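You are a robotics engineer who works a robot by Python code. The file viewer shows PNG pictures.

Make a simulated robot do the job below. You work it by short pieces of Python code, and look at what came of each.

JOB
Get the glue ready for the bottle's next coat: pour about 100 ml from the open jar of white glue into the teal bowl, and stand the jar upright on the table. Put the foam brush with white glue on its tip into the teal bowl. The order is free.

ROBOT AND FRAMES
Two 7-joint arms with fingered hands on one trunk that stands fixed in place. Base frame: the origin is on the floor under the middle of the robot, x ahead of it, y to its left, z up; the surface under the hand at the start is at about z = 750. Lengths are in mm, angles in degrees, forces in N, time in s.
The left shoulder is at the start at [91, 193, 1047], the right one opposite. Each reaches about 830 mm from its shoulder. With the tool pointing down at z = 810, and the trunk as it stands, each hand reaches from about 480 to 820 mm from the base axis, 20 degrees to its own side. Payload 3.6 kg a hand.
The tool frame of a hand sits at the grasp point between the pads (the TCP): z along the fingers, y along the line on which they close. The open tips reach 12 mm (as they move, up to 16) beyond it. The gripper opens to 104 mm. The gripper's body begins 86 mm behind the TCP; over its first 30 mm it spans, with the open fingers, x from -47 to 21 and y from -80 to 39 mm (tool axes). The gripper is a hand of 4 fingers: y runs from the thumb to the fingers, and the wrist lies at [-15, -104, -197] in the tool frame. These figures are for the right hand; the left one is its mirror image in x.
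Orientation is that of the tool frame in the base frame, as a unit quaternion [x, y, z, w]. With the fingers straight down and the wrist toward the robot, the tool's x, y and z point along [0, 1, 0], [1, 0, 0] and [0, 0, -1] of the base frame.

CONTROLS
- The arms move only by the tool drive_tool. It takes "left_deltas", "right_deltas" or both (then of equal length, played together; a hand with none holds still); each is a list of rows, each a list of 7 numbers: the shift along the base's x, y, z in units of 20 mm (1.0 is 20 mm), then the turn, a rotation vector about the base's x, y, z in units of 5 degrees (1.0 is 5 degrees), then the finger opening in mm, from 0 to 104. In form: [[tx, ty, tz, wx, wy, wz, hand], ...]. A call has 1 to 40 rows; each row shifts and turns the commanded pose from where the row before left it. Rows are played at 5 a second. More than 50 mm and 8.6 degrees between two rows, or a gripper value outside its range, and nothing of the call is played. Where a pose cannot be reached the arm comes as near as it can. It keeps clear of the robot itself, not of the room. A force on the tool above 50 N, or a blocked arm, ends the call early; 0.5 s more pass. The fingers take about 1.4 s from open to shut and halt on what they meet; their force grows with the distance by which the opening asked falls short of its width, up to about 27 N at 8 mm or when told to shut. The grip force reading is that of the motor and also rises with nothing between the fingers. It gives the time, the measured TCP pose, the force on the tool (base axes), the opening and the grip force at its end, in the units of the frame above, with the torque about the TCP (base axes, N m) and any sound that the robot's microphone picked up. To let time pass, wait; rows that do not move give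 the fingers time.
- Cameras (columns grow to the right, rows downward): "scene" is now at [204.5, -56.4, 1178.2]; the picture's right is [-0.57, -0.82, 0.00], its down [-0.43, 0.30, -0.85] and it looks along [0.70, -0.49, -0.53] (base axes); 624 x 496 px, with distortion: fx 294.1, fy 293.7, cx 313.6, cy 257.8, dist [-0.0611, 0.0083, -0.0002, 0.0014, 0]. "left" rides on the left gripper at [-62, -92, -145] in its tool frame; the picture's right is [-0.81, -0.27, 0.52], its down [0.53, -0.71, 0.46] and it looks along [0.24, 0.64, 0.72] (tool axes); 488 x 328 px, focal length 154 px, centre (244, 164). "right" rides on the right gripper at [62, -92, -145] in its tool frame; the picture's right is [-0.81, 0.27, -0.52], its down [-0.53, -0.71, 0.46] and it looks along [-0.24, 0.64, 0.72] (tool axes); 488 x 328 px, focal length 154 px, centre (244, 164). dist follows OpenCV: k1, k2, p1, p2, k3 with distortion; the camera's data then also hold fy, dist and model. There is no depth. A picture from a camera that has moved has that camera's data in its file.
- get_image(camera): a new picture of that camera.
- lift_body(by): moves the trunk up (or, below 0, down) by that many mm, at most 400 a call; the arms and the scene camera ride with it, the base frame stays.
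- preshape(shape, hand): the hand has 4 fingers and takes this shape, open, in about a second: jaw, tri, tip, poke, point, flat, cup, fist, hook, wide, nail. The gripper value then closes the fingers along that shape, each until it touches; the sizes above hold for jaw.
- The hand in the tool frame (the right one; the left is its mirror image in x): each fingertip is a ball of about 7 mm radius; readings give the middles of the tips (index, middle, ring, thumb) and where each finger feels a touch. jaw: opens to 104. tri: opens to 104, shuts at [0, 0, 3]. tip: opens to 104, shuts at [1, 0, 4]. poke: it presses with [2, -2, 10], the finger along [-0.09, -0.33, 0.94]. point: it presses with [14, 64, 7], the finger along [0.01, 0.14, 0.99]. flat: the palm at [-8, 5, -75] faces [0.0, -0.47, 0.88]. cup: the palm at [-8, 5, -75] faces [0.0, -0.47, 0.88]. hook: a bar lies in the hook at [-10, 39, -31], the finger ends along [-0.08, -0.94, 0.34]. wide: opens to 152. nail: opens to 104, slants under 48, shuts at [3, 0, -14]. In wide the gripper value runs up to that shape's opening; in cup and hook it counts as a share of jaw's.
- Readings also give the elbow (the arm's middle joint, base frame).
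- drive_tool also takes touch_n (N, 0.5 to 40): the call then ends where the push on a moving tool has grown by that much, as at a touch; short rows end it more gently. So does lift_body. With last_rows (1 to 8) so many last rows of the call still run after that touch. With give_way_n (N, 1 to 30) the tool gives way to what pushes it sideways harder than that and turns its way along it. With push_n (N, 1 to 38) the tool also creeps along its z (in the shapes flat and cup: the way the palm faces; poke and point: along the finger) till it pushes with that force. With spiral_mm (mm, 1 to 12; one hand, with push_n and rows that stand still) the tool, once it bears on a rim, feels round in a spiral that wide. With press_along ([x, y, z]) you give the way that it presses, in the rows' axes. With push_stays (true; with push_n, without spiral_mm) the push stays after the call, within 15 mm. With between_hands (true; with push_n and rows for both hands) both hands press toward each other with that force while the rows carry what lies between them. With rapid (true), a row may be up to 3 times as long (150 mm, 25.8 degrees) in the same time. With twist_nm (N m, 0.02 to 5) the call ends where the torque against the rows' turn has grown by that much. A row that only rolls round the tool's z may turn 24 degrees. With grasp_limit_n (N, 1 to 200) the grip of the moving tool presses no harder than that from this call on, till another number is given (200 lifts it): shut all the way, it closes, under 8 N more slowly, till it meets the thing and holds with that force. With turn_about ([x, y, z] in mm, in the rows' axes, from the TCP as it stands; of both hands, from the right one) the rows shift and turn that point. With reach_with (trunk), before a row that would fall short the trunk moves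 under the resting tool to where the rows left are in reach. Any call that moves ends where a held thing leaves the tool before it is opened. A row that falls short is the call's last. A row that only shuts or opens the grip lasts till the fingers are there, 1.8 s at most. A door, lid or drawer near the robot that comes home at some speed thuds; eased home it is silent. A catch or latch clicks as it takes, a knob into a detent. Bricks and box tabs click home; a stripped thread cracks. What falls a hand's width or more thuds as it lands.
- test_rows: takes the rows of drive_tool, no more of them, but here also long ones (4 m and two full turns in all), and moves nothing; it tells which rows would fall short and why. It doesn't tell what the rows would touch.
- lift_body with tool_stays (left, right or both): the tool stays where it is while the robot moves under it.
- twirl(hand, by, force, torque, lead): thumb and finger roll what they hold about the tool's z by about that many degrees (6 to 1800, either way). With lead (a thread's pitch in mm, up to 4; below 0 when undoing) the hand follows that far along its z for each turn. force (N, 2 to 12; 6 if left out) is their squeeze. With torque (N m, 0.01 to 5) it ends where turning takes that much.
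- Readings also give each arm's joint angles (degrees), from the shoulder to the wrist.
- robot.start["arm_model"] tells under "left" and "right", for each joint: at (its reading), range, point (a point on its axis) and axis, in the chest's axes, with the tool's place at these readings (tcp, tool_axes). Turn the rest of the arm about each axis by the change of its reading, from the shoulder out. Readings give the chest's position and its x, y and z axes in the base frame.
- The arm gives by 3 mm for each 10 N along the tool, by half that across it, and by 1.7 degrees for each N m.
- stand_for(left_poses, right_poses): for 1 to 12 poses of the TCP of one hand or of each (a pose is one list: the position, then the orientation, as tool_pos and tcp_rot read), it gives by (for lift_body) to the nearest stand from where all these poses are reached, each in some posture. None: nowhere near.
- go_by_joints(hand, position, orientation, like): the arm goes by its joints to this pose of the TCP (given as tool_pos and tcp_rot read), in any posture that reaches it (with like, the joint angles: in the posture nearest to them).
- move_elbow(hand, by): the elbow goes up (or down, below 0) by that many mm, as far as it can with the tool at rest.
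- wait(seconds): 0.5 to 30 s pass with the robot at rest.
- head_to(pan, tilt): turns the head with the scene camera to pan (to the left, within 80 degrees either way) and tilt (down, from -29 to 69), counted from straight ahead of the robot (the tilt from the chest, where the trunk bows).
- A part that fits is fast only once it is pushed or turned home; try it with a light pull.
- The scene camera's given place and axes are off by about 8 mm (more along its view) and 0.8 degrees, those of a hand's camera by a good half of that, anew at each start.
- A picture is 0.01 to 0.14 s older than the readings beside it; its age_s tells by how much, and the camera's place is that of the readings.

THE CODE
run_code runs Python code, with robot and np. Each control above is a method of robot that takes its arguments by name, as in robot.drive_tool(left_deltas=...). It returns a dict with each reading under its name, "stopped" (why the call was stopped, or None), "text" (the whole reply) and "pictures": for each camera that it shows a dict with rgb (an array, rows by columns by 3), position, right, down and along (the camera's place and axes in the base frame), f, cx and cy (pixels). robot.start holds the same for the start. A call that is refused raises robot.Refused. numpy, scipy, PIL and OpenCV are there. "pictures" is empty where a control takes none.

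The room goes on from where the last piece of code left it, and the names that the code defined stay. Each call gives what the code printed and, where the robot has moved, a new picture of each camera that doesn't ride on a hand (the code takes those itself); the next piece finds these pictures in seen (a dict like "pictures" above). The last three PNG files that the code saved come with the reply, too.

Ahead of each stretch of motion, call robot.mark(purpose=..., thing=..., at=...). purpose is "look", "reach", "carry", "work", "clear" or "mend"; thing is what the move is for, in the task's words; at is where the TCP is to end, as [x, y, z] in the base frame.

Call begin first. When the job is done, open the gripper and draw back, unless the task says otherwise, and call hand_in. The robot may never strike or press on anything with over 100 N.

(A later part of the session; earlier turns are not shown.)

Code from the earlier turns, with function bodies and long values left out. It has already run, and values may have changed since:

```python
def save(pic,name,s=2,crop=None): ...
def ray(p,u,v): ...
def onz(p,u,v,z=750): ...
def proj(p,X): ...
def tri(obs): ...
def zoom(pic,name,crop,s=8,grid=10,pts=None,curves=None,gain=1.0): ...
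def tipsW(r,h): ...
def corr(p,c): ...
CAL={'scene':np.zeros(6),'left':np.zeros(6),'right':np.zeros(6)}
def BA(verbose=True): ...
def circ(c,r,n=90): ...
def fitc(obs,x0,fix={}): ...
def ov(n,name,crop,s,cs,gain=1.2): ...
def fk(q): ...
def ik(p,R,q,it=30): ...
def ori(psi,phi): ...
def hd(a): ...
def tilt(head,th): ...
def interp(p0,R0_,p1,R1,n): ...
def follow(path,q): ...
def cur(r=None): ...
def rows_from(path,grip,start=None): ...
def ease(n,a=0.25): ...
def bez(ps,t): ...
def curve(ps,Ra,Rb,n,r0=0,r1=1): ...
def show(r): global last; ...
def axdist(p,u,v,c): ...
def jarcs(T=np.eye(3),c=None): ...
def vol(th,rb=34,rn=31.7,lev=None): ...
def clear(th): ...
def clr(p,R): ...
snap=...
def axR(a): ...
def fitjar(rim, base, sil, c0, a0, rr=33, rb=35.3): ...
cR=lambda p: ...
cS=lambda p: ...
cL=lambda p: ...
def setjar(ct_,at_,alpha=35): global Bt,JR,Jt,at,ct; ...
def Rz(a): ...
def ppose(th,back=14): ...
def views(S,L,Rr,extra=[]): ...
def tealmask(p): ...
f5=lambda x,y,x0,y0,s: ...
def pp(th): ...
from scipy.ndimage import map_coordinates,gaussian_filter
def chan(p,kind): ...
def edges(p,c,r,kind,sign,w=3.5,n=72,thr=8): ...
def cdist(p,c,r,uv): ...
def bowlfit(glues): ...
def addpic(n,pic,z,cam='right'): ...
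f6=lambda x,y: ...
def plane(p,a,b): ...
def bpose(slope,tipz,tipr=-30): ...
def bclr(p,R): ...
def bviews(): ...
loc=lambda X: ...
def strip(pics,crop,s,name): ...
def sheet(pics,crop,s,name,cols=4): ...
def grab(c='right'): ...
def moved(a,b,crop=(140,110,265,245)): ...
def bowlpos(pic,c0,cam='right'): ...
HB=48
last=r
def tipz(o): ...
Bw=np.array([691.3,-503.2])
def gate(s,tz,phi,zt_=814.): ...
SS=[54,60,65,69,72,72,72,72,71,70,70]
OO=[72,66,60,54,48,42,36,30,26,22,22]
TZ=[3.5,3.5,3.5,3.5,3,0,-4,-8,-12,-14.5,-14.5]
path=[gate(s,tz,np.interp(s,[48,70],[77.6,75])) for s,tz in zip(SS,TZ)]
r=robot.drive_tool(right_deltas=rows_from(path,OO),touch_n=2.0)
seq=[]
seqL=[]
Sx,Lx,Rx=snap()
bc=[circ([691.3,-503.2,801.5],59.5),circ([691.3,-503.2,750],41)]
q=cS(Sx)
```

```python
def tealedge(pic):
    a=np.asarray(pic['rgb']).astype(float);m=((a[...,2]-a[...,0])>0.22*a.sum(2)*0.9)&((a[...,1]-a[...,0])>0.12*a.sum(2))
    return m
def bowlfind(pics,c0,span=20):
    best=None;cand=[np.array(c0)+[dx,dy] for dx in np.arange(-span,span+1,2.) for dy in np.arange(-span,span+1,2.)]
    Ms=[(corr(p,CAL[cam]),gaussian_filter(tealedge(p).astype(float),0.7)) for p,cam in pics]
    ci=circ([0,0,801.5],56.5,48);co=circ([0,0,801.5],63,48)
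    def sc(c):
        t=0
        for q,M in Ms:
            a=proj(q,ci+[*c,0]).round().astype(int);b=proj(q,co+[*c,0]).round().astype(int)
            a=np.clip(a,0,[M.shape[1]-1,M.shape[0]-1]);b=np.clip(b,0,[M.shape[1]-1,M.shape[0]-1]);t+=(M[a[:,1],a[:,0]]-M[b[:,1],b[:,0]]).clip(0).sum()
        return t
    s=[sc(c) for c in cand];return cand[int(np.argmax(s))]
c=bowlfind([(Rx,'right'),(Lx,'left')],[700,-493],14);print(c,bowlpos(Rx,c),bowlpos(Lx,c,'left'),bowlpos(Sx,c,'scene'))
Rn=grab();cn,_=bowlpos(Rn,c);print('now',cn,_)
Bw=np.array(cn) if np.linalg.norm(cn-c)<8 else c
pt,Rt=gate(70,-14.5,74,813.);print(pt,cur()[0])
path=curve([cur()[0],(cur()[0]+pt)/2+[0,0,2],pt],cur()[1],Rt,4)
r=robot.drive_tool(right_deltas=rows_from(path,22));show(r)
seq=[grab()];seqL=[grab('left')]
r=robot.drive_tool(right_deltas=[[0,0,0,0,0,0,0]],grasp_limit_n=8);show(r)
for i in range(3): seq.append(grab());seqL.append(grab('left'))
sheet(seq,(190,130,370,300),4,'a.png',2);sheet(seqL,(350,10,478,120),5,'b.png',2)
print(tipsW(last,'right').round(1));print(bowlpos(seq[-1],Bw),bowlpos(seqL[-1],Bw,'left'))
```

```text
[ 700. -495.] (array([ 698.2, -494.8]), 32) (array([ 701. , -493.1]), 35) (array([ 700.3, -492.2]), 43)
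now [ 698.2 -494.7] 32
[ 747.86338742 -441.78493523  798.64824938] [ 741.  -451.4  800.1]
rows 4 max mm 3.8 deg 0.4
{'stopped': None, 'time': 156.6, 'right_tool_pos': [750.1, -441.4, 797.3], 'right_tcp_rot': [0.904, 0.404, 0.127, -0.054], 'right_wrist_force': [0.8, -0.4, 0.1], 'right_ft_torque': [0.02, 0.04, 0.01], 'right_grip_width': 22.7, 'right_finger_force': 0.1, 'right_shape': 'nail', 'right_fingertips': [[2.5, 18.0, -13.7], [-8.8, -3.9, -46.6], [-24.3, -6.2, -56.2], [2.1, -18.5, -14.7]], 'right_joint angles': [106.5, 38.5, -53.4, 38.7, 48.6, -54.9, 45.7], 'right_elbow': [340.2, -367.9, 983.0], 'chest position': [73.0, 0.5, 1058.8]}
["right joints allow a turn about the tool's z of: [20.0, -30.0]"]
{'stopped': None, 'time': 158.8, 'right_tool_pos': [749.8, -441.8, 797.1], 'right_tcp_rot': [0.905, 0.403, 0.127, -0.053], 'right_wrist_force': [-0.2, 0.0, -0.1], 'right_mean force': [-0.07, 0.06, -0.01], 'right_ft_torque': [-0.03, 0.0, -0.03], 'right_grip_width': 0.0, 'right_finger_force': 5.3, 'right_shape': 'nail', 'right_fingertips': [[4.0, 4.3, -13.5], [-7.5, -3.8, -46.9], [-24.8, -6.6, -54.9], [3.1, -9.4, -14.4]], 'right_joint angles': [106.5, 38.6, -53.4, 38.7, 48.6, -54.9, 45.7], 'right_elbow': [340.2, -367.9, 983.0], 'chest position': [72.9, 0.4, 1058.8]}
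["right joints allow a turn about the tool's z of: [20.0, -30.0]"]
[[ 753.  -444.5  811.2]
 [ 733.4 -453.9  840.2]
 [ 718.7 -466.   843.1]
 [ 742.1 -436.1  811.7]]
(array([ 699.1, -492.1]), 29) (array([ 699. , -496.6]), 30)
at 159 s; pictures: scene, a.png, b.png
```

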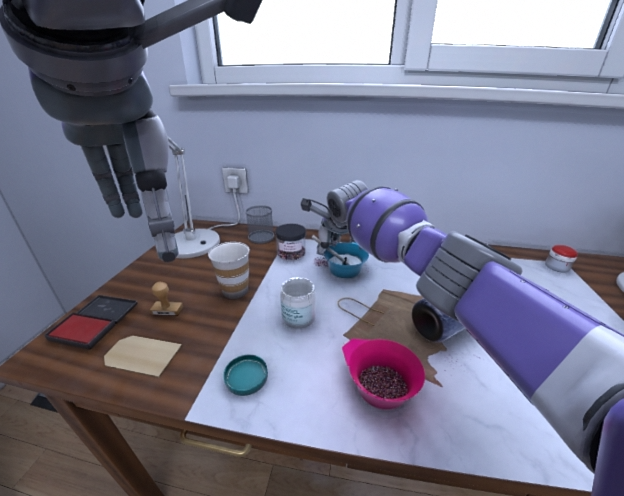

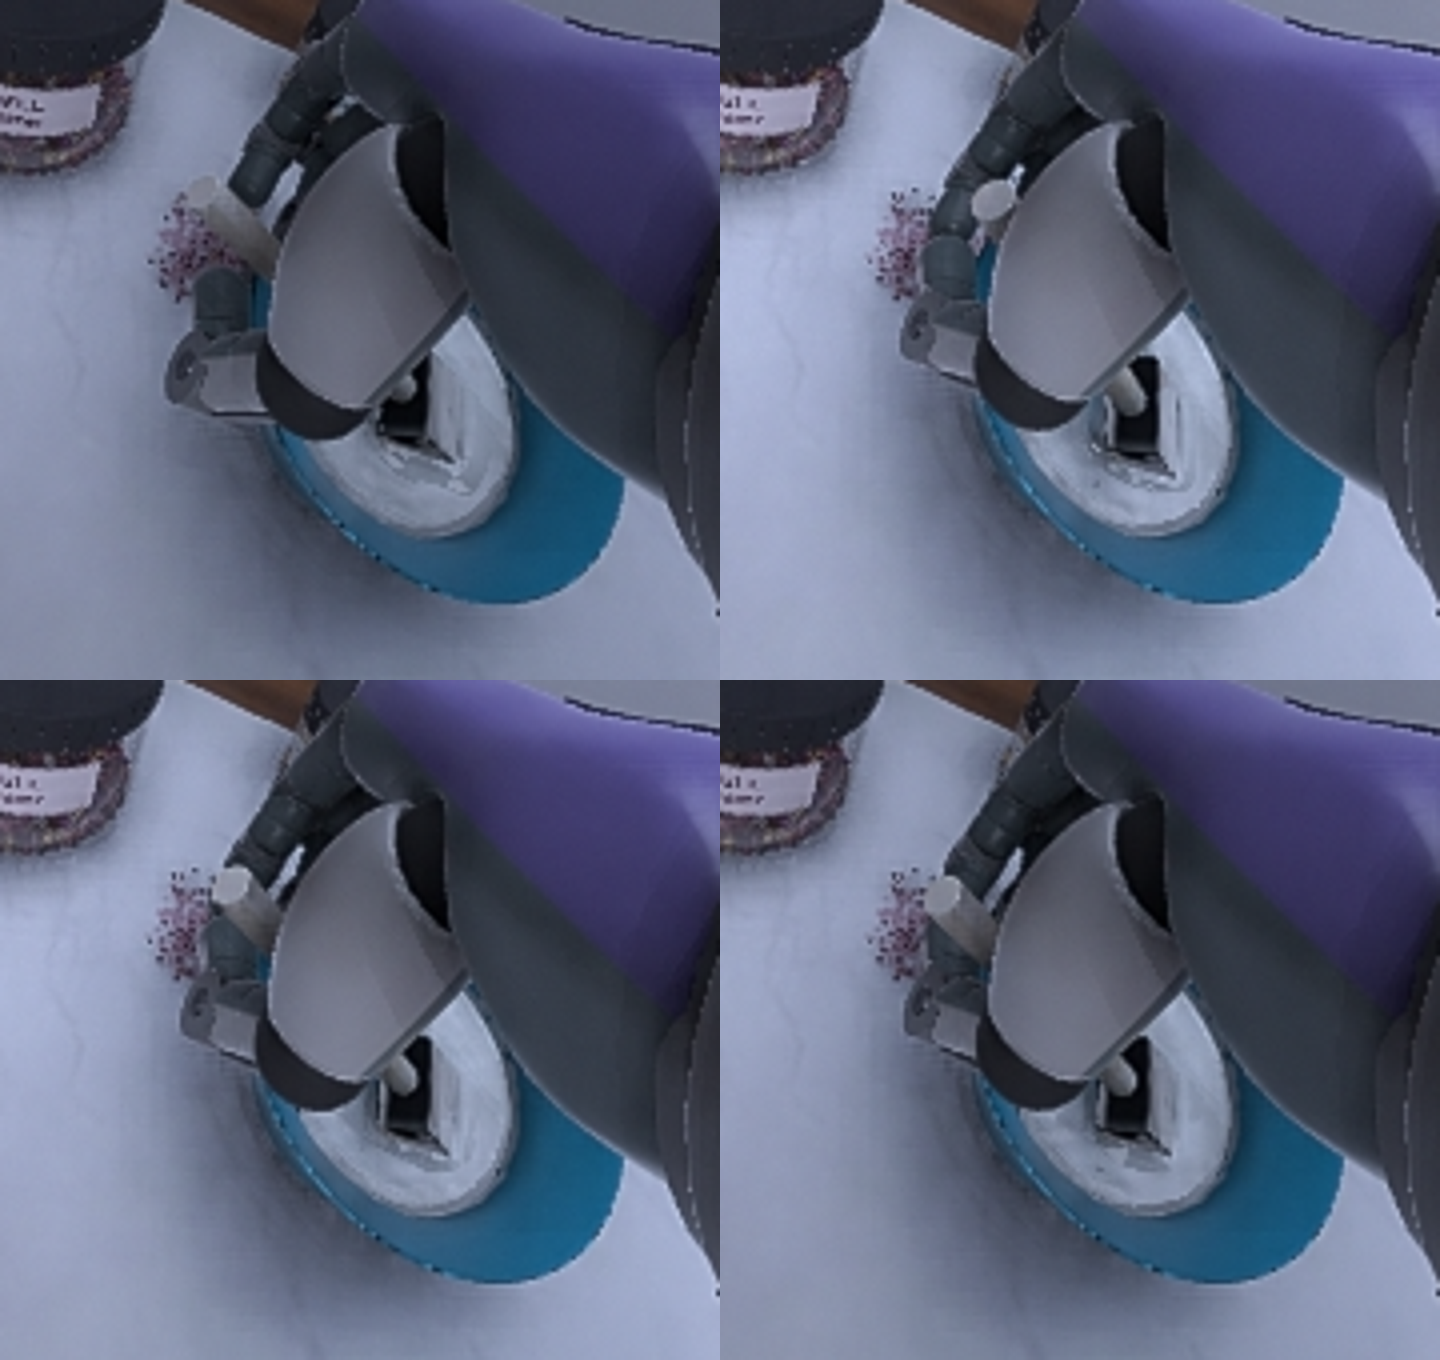

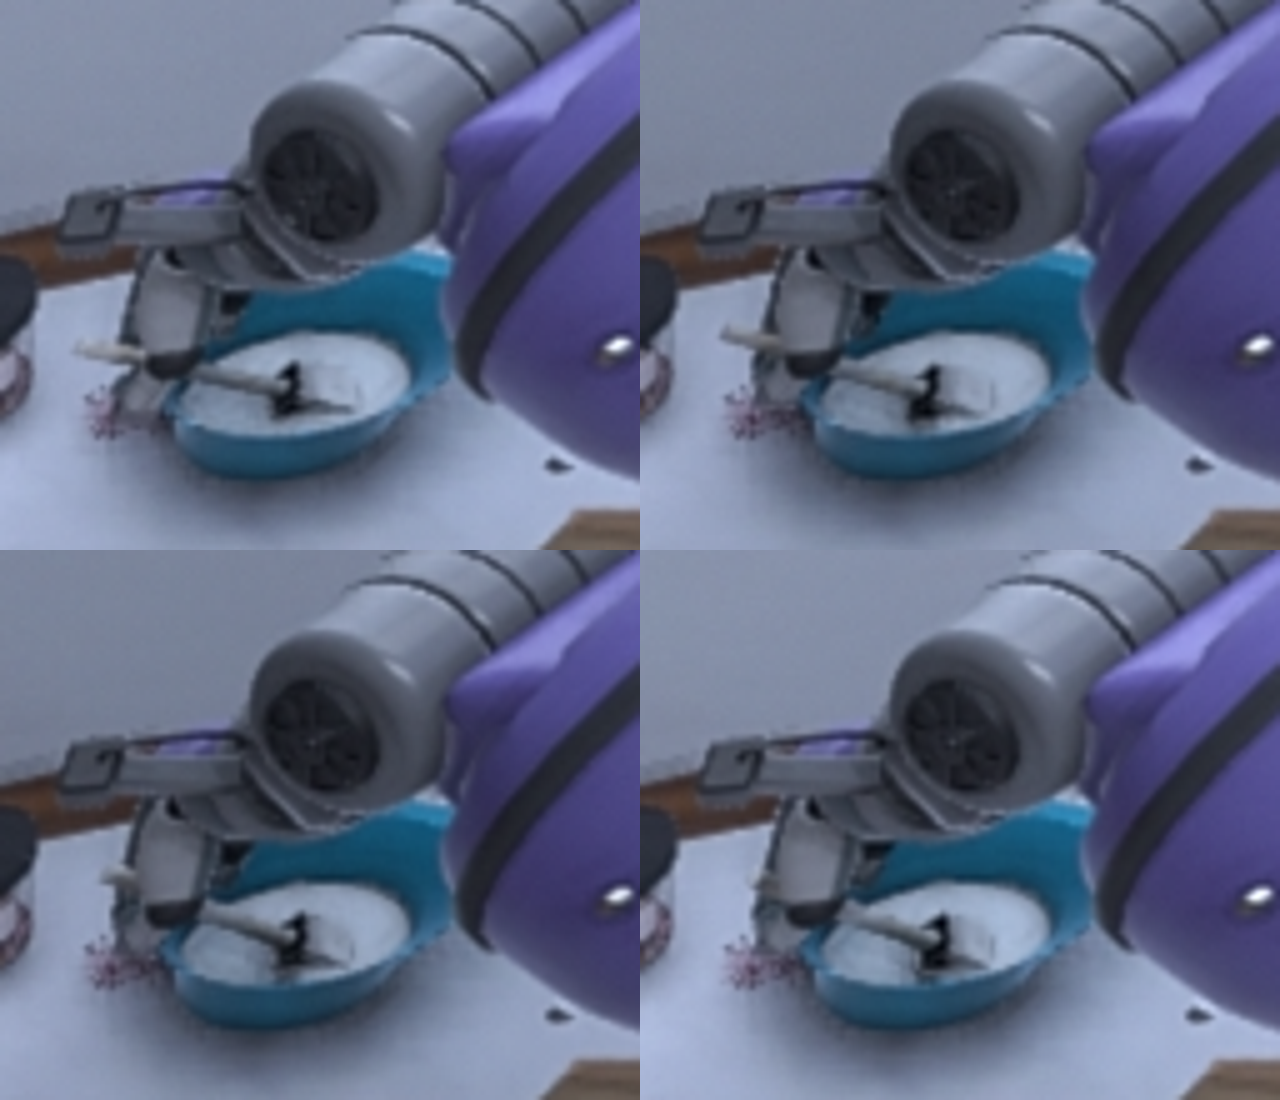

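```python
def held(r): 
    t=r.get('right_touch');return r['right_grip_width']>2 and t is not None and t[0] is not None and t[3] is not None
robot.drive_tool(right_deltas=[[0,0,0.17,0,0,0,14],[0,0,0.17,0,0,0,14],[0,0,0,0,0,0,14]])
for k in range(3):
    r=robot.drive_tool(right_deltas=[[0,0,0,0,0,0,0]],grasp_limit_n=8);last=r
    print(k,r['time'],r['right_grip_width'],r['right_finger_force'],r.get('right_touch'),r['right_tool_pos'])
    if held(r) or k==2: break
    a=grab();sheet([a],(190,130,370,300),4,'c.png',1)
    robot.drive_tool(right_deltas=[[0,0,0,0,0,0,14]]*2)
seq=[];seqL=[]
for i in range(2): seq.append(grab());seqL.append(grab('left'))
sheet(seq,(190,130,370,300),4,'a.png',2);sheet(seqL,(350,10,478,120),5,'b.png',2)
print(tipsW(last,'right').round(1));print(bowlpos(seq[-1],Bw),bowlpos(seqL[-1],Bw,'left'))
```

```text
0 164.0 0.1 4.3 [[3.1, 8.7, -17.9], [-8.0, 8.7, -24.2], None, None] [751.0, -441.7, 805.5]
1 167.2 0.1 6.2 [[3.2, 4.2, -15.3], [-7.0, 6.3, -23.5], None, None] [751.0, -441.7, 805.4]
2 169.7 0.2 7.3 None [751.0, -441.6, 805.4]
[[ 754.8 -445.2  819.1]
 [ 733.2 -455.6  848.2]
 [ 719.  -465.7  852. ]
 [ 745.1 -437.9  819.8]]
(array([ 698.5, -494.2]), 26) (array([ 703.2, -503.4]), 32)
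at 170 s; pictures: scene, c.png, a.png, b.png
```

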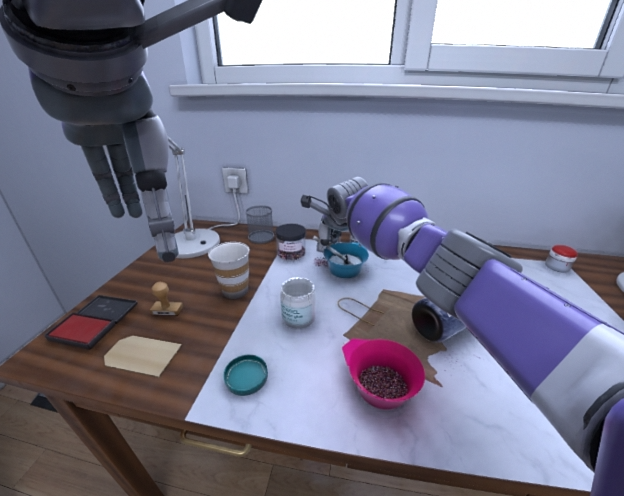

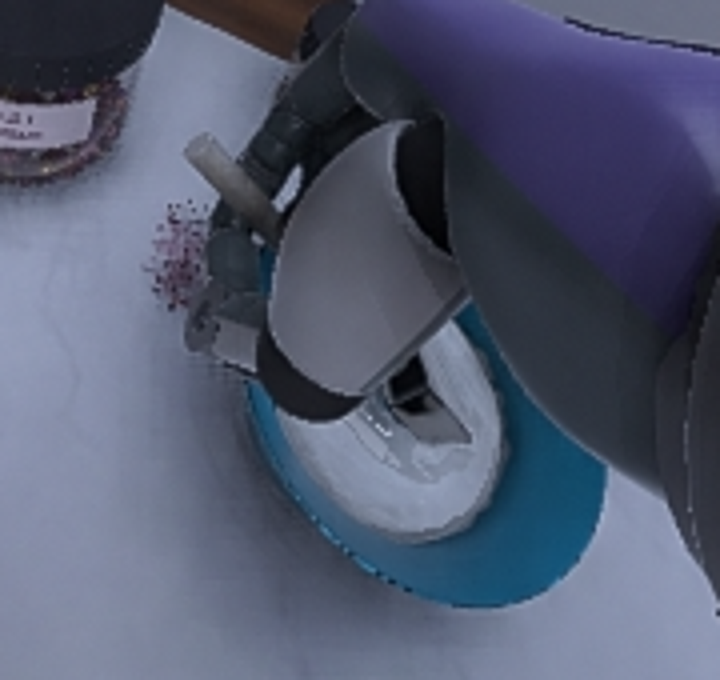

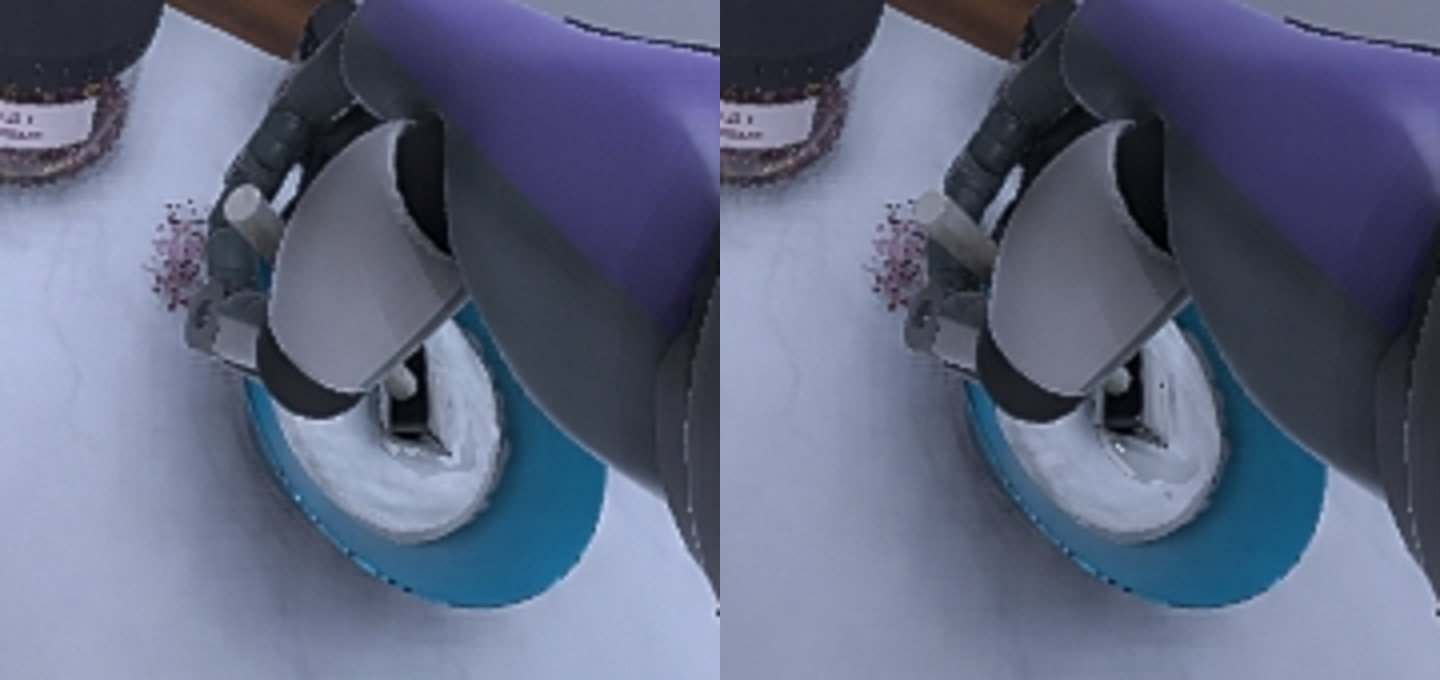

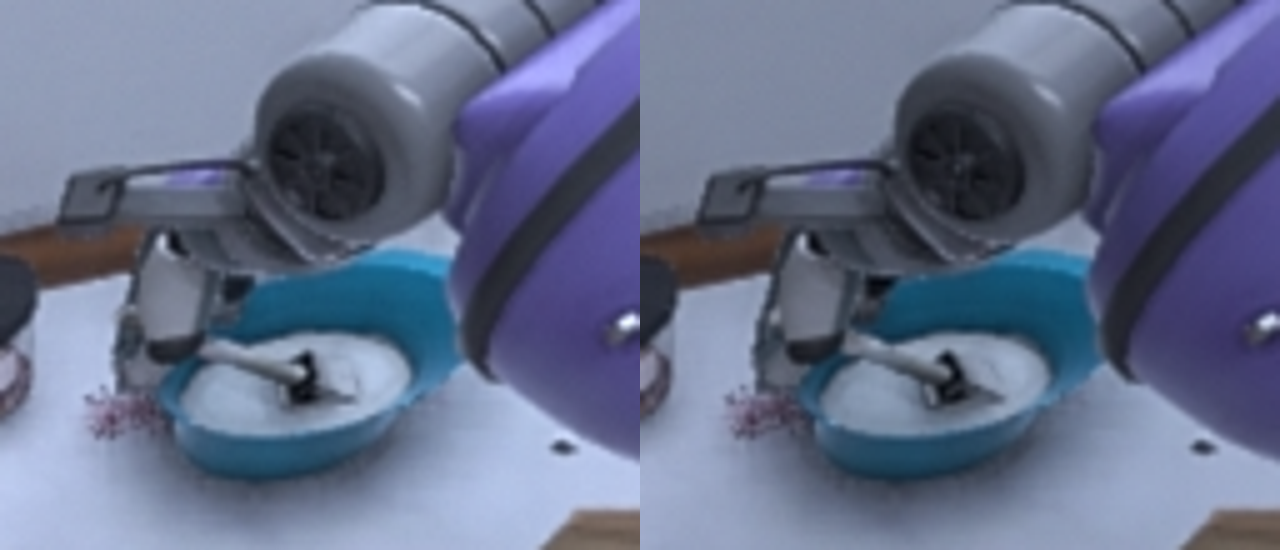

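```python
Bw=np.array([699.3,-493.3])
def gate(s,phi,zt_,lat=0):
    R=ori(HB,phi);return np.array([*Bw,zt_])+hd(HB)*s+hd(HB-90)*lat-R@np.array([3,-1.5,-14.3]),R
path=[cur()]+[gate(73,ph_,z_) for ph_,z_ in ((70,819),(65,818),(60,817),(55,816.5),(51,816),(50,816))]
robot.mark(purpose='mend',thing='foam brush with white glue on its tip',at=[float(x) for x in path[-1][0].round()])
r=robot.drive_tool(right_deltas=rows_from(path,24),touch_n=2.5);show(r)
seq=[];seqS=[]
for i in range(4): seq.append(grab());seqS.append(grab('scene'))
sheet(seq,(190,130,370,300),4,'a.png',2);sheet(seqS,(295,215,385,290),7,'b.png',2)
print(tipsW(last,'right').round(1));print(bowlpos(seq[-1],Bw),bowlpos(seqS[-1],Bw,'scene'))
```

```text
rows 7 max mm 3.2 deg 5.0
{'stopped': None, 'time': 172.7, 'right_tool_pos': [752.2, -435.1, 802.5], 'right_tcp_rot': [0.857, 0.381, 0.317, -0.141], 'right_wrist_force': [-0.5, -0.3, -0.2], 'right_ft_torque': [0.02, -0.01, 0.0], 'right_grip_width': 23.8, 'right_finger_force': 0.0, 'right_shape': 'nail', 'right_fingertips': [[2.5, 19.8, -13.7], [-9.8, -3.5, -47.3], [-25.1, -7.3, -55.6], [3.1, -19.8, -14.5]], 'right_joint angles': [93.7, 45.3, -40.3, 47.0, 65.8, -40.7, 43.5], 'right_elbow': [299.0, -401.8, 943.6], 'chest position': [72.9, 0.5, 1058.8]}
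["right joints allow a turn about the tool's z of: [40.0, -10.0]"]
[[ 762.2 -453.6  814.5]
 [ 724.  -461.1  832. ]
 [ 709.8 -471.2  828.4]
 [ 732.8 -427.1  815.5]]
(array([ 699.5, -491.8]), 26) (array([ 700.8, -491.4]), 49)
at 173 s; pictures: scene, a.png, b.png
```

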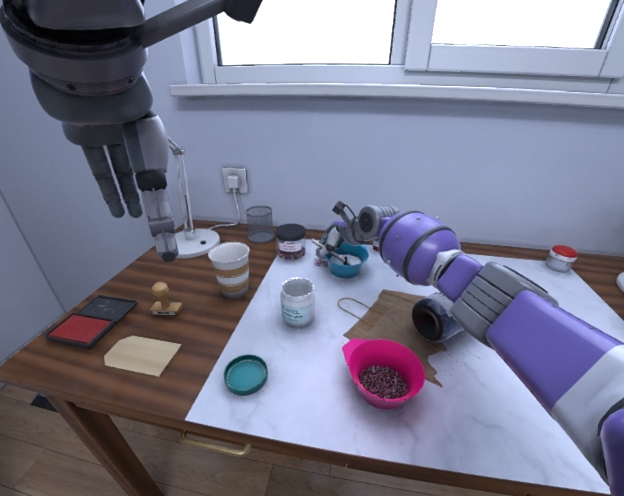

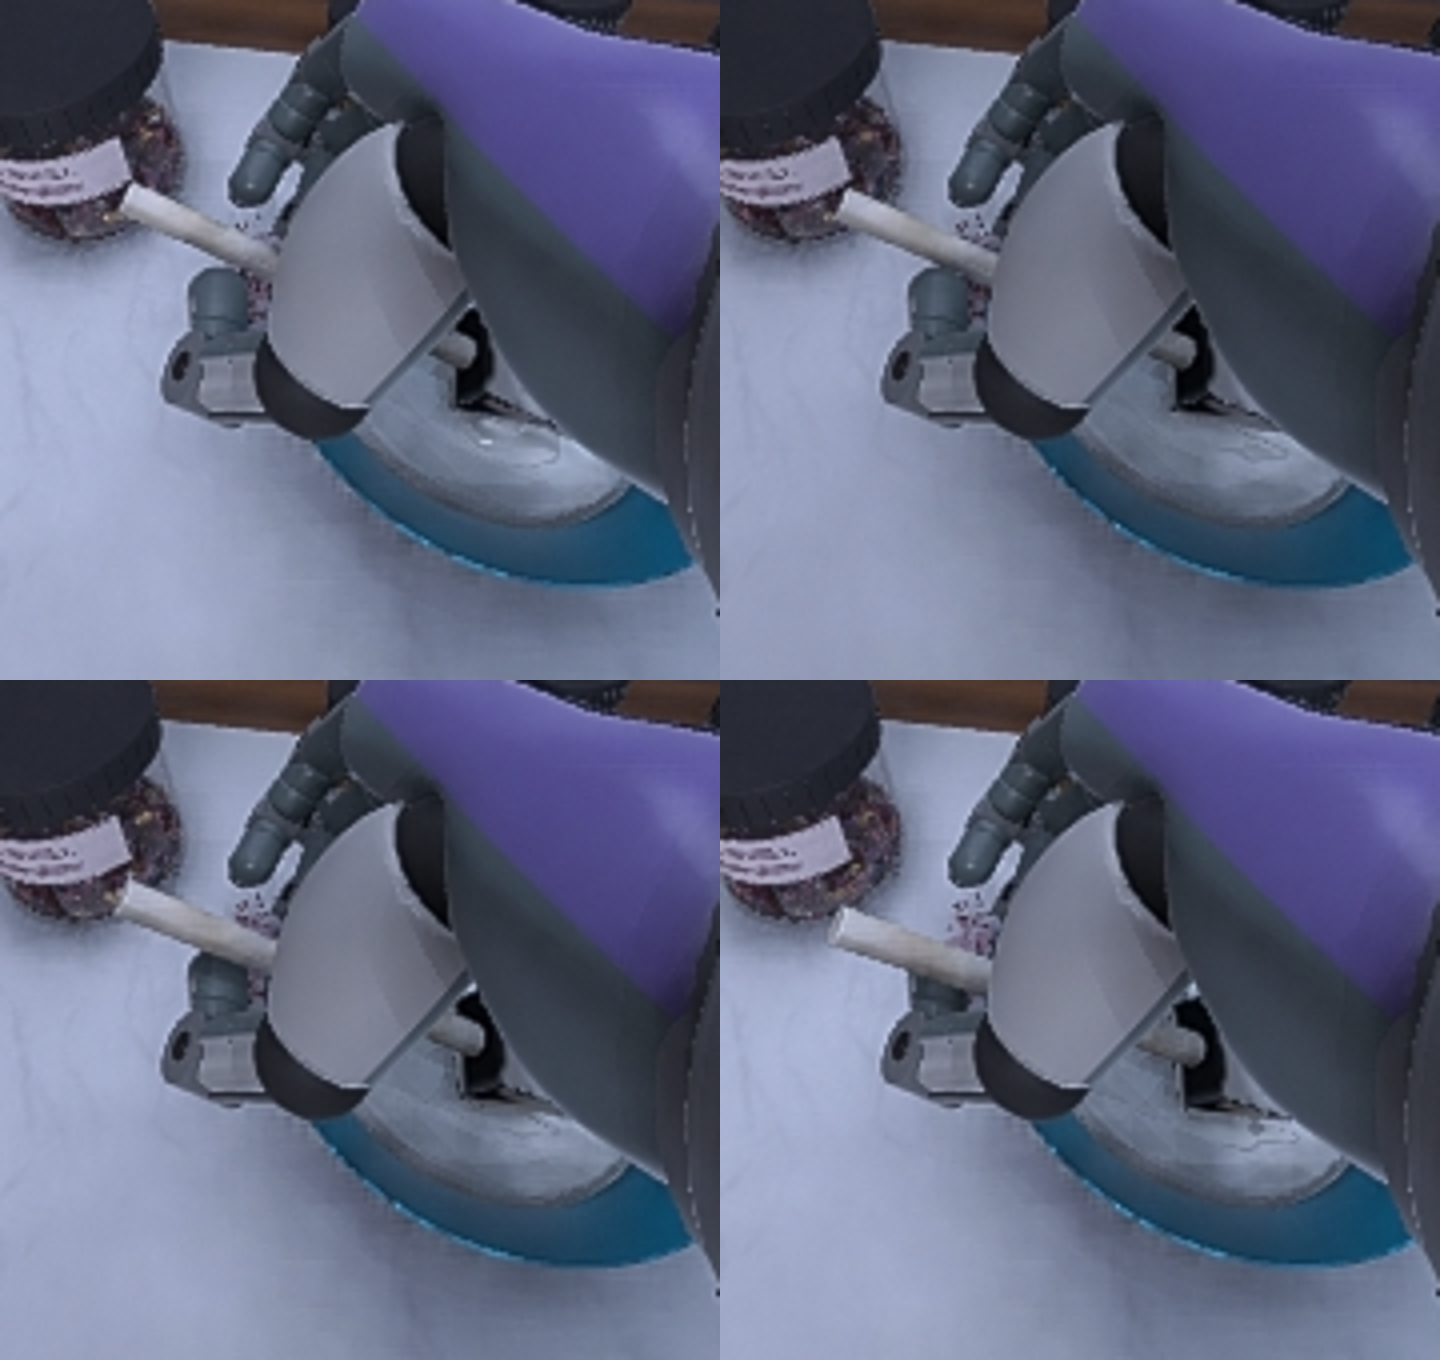

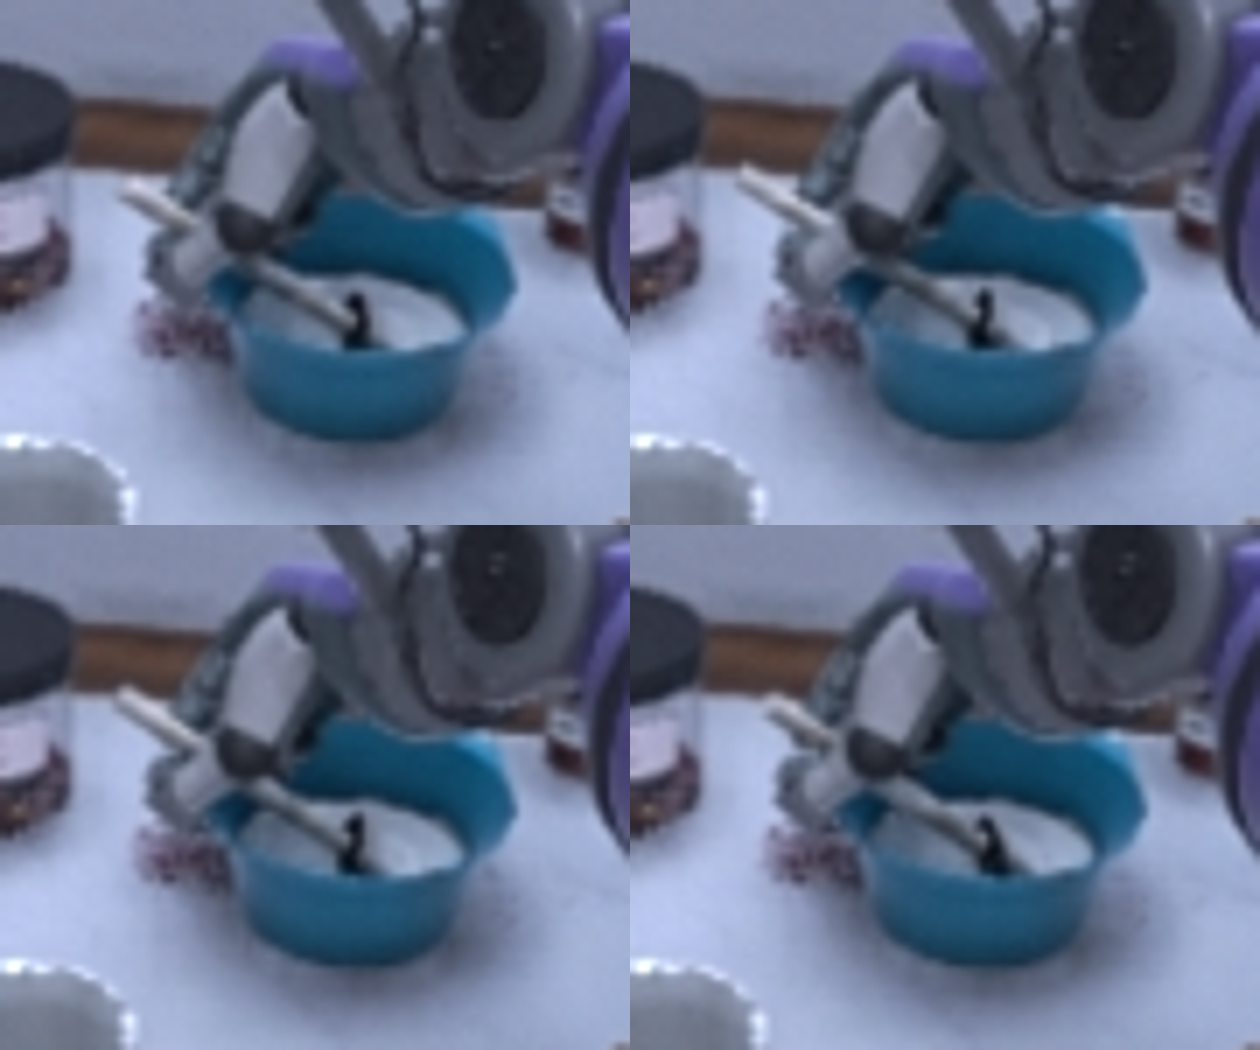

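```python
sh=-hd(HB-90)*3/20
r=robot.drive_tool(right_deltas=[[sh[0],sh[1],0.05,0,0,0,24],[0,0,0,0,0,0,0]],grasp_limit_n=8);show(r)
seq=[];seqS=[]
for i in range(2): seq.append(grab());seqS.append(grab('scene'))
sheet(seq,(190,130,370,300),4,'a.png',2);sheet(seqS,(295,215,385,290),7,'b.png',2)
print(held(r),tipsW(last,'right').round(1))
```

```text
{'stopped': None, 'time': 178.0, 'right_tool_pos': [751.2, -433.0, 802.4], 'right_tcp_rot': [0.858, 0.381, 0.315, -0.14], 'right_wrist_force': [-1.0, -0.2, -0.4], 'right_ft_torque': [-0.02, -0.02, 0.01], 'right_grip_width': 0.0, 'right_finger_force': 8.1, 'right_shape': 'nail', 'right_fingertips': [[7.5, 0.1, -15.1], [-8.6, -3.0, -56.4], [-24.9, -6.5, -62.9], [3.0, -8.3, -16.2]], 'right_joint angles': [93.0, 46.0, -40.4, 48.9, 65.0, -40.9, 45.1], 'right_elbow': [297.7, -405.2, 941.9], 'chest position': [72.9, 0.4, 1058.8]}
["right joints allow a turn about the tool's z of: [40.0, -10.0]"]
False [[ 748.6 -436.1  818.8]
 [ 720.1 -462.9  839.8]
 [ 706.4 -472.9  834.2]
 [ 739.5 -433.5  816.7]]
at 178 s; pictures: scene, a.png, b.png
```

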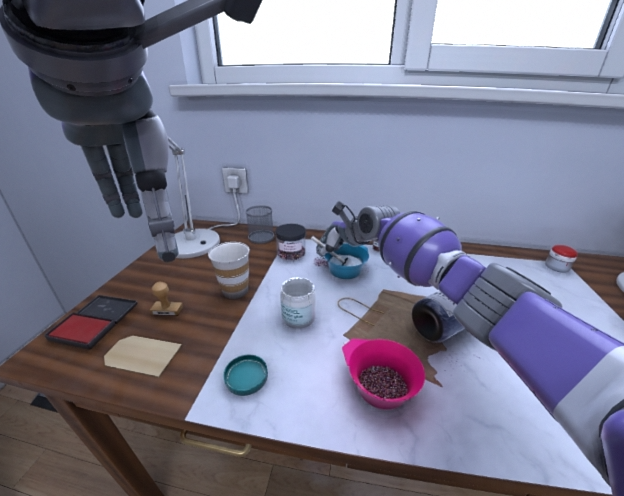

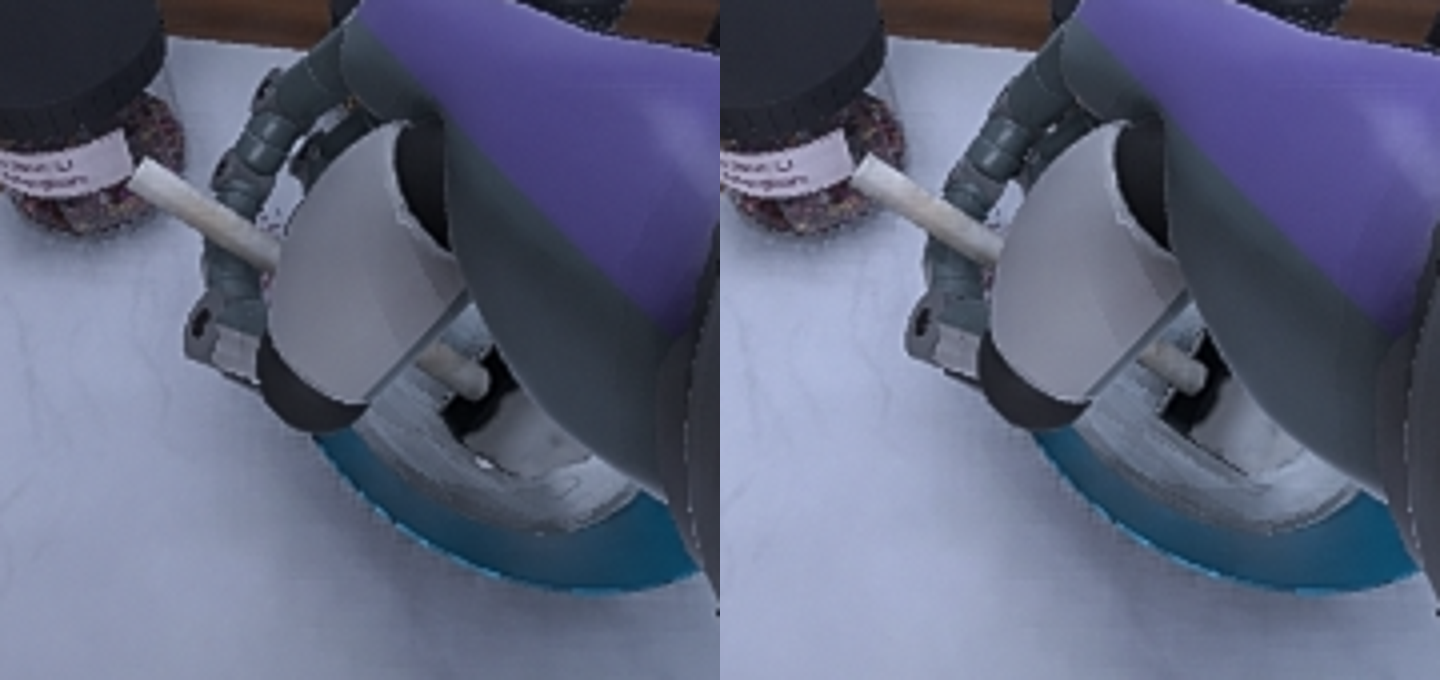

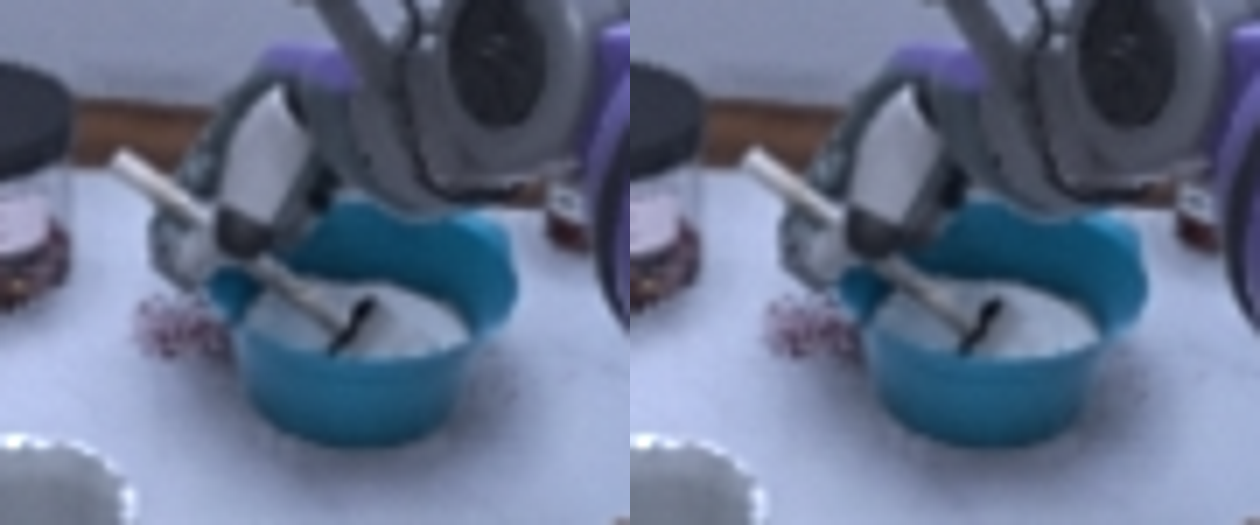

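```python
p,R=cur()
def line3(qR,qS,eR,nR,eS,nS):
    Xe,e1=tri([(qR,*eR),(qS,*eS)]);Xn,e2=tri([(qR,*nR),(qS,*nS)]);return Xe,Xn,e1,e2
loc=lambda X:np.array([(X[:2]-Bw)@hd(HB)[:2],(X[:2]-Bw)@hd(HB-90)[:2],X[2]]).round(1)
g4=lambda x,y:f5(x,y,190,130,4);g7=lambda x,y:f5(x,y,295,215,7)
qR=cR(seq[-1]);qS=cS(seqS[-1])
Xe,Xn,e1,e2=line3(qR,qS,g4(138,170),g4(480,382),g7(120,155),g7(350,330));print('shut',loc(Xe),loc(Xn),np.linalg.norm(Xe-Xn),e1,e2,(R.T@(Xe-p)).round(),(R.T@(Xn-p)).round())
qR2=dict(qR);qR2['position']=qR['position']+np.array([1.0,-2.1,0.1]);p2=p+[1,-2.1,0.1]
for eR,nR,eS,nS in (((127,198),(470,352),(128,188),(352,328)),((120,202),(472,352),(113,175),(352,320)),((120,213),(478,365),(120,168),(350,325))):
    Xe,Xn,e1,e2=line3(qR2,qS,g4(*eR),g4(*nR),g7(*eS),g7(*nS));a,b=loc(Xe),loc(Xn);t=(73-b[0])/(a[0]-b[0])
    print('open',a,b,round(np.linalg.norm(Xe-Xn)),'at s=73',(b+t*(a-b)).round(1),'slope',np.degrees(np.arctan2(a[2]-b[2],a[0]-b[0])).round())
print([loc(t) for t in tipsW(last,'right')])
```

```text
shut [ 90.4  -9.1 847.6] [  2.8 -15.7 784.3] 108.26482893404739 [array([0.3, 0.3]), array([-0.1, -0.1])] [array([-0.1,  0. ]), array([ 0., -0.])] [ 38.  -7. -27.] [-70. -14. -36.]
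open [ 90.  -11.1 838. ] [  2.7  -1.2 776. ] 108 at s=73 [ 73.   -9.2 825.9] slope 35.0
open [ 92.8 -13.3 841.9] [  2.9  -3.6 781. ] 109 at s=73 [ 73.  -11.2 828.5] slope 34.0
open [ 88.9 -20.2 848.1] [  2.5  -7.6 781.6] 110 at s=73 [ 73.  -17.9 835.9] slope 38.0
[array([ 75.5,  -1.7, 818.8]), array([ 36.5,  -4.9, 839.8]), array([ 19.9,  -8.4, 834.2]), array([ 71.4, -10.1, 816.7])]
at 178 s; pictures: none, as the robot has not moved
```

```python
seq=[grab() for i in range(12)]
print([moved(a,b,(215,160,360,280)) for a,b in zip(seq[:-1],seq[1:])])
sheet(seq,(210,155,360,285),3,'a.png',3)
```

```text
[506, 442, 107, 212, 419, 772, 101, 265, 300, 402, 333]
at 182 s; pictures: a.png
```

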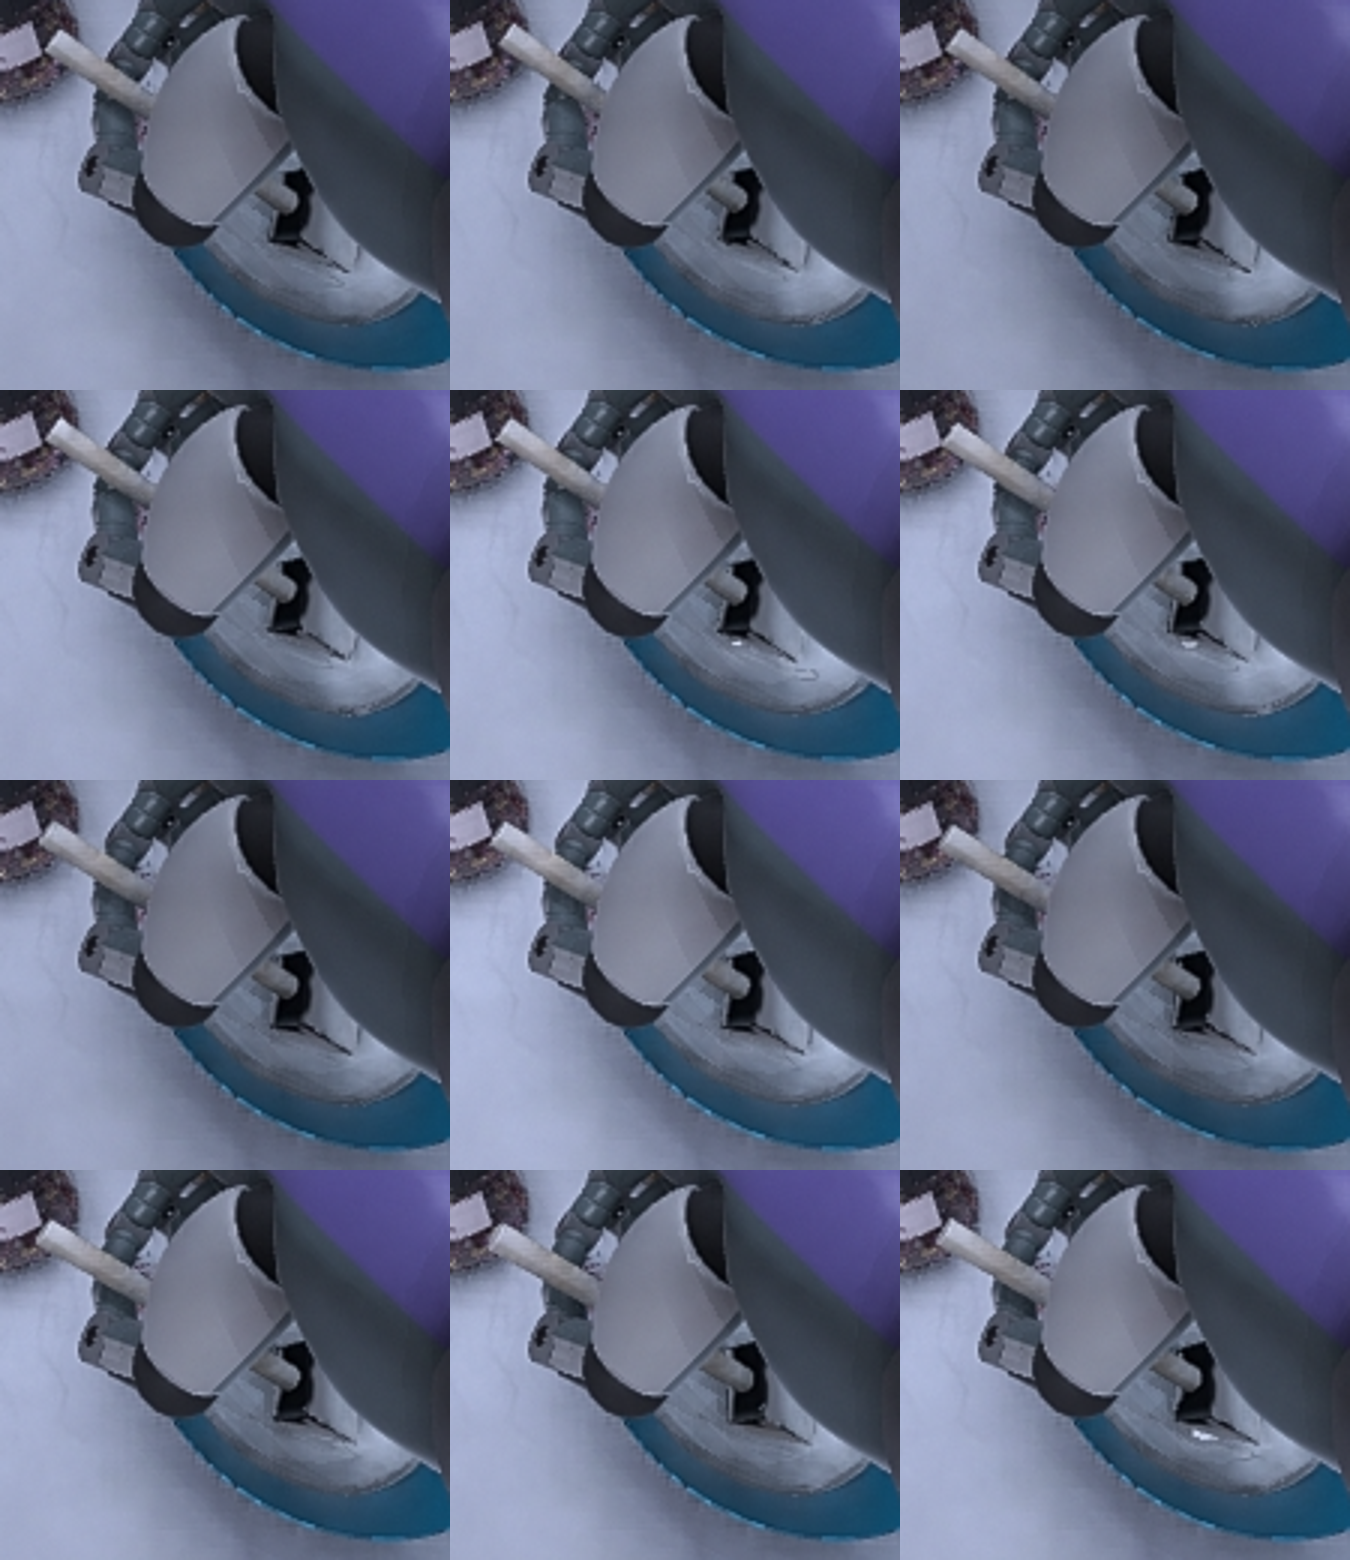

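```python
p,R=cur();Tl=np.array([3,-2.,-14.5]);T0=p+R@Tl;print(loc(T0))
def about(T,psi,phi):
    R=ori(psi,phi);return T-R@Tl,R
T1=np.array([T0[0],T0[1],820.5])
path=[about(T0+(T1-T0)*t,48-8*t,50.3-17*t) for t in (0.05,0.2,0.4,0.6,0.8,0.93,1)]
Q,E_=follow(path,last['right_joint angles']);f=fk(Q[-1]);el,wr=f[2][3],f[2][5];print(el.round(),wr.round(),E_)
def segd(a,b,c,d):
    A=a+(b-a)*np.linspace(0,1,40)[:,None];B=c+(d-c)*np.linspace(0,1,40)[:,None];return np.linalg.norm(A[:,None]-B[None],axis=2).min()
print('forearm clearance',segd(el,wr,np.array([420,-455,794.]),np.array([408,-620,794.]))-44-50)
print(robot.test_rows(right_deltas=rows_from(path,10))['text'])
```

```text
[ 72.4  -3.8 815.4]
[ 269. -415.  915.] [ 555. -463.  906.] 0.000520817370928065
forearm clearance 23.034371007671282
rows 7 max mm 1.7 deg 3.8
every row is in reach
right fingertips at the last pose, as now bent (base frame): [[746.0, -439.0, 824.0], [711.0, -464.0, 837.0], [698.0, -473.0, 827.0], [739.0, -433.0, 822.0]]
at 184 s; pictures: scene
```

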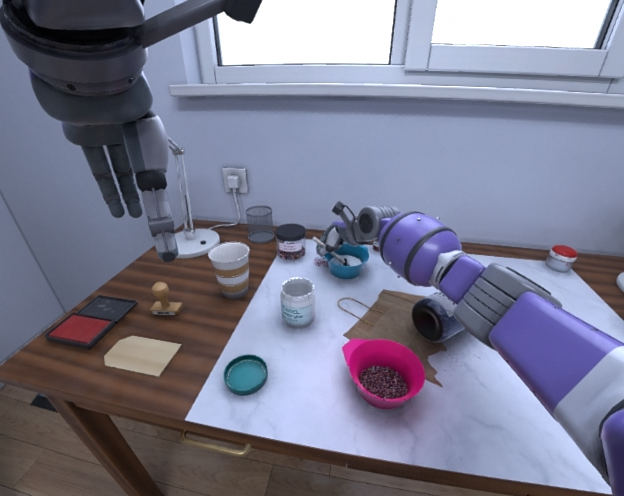

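```python
r=robot.drive_tool(right_deltas=rows_from(path,11),touch_n=2.2);show(r)
seq=[];seqS=[]
for i in range(4): seq.append(grab());seqS.append(grab('scene'))
sheet(seq,(190,130,370,300),4,'a.png',2);sheet(seqS,(295,215,385,290),7,'b.png',2)
print([loc(t) for t in tipsW(last,'right')])
```

```text
rows 7 max mm 1.7 deg 3.8
{'stopped': None, 'time': 188.1, 'right_tool_pos': [753.6, -432.1, 812.1], 'right_tcp_rot': [0.826, 0.301, 0.448, -0.163], 'right_wrist_force': [-1.2, -0.4, 0.2], 'right_ft_torque': [0.01, -0.01, 0.04], 'right_grip_width': 11.2, 'right_finger_force': 0.1, 'right_shape': 'nail', 'right_fingertips': [[3.5, 12.5, -13.2], [-7.8, -3.6, -47.2], [-25.3, -7.3, -55.4], [3.5, -11.9, -15.5]], 'right_touch': [None, None, None, [2.0, -6.2, -13.6]], 'right_joint angles': [83.2, 49.1, -36.8, 57.7, 62.7, -26.4, 63.5], 'right_elbow': [267.3, -418.3, 921.3], 'chest position': [72.9, 0.4, 1058.7]}
["right joints allow a turn about the tool's z of: [60.0, -10.0]"]
[array([ 71. ,  10.5, 822.2]), array([ 38.9, -10.2, 831.3]), array([ 23.2, -16.2, 821.1]), array([ 72.5, -13.9, 823.5])]
at 189 s; pictures: scene, a.png, b.png
```

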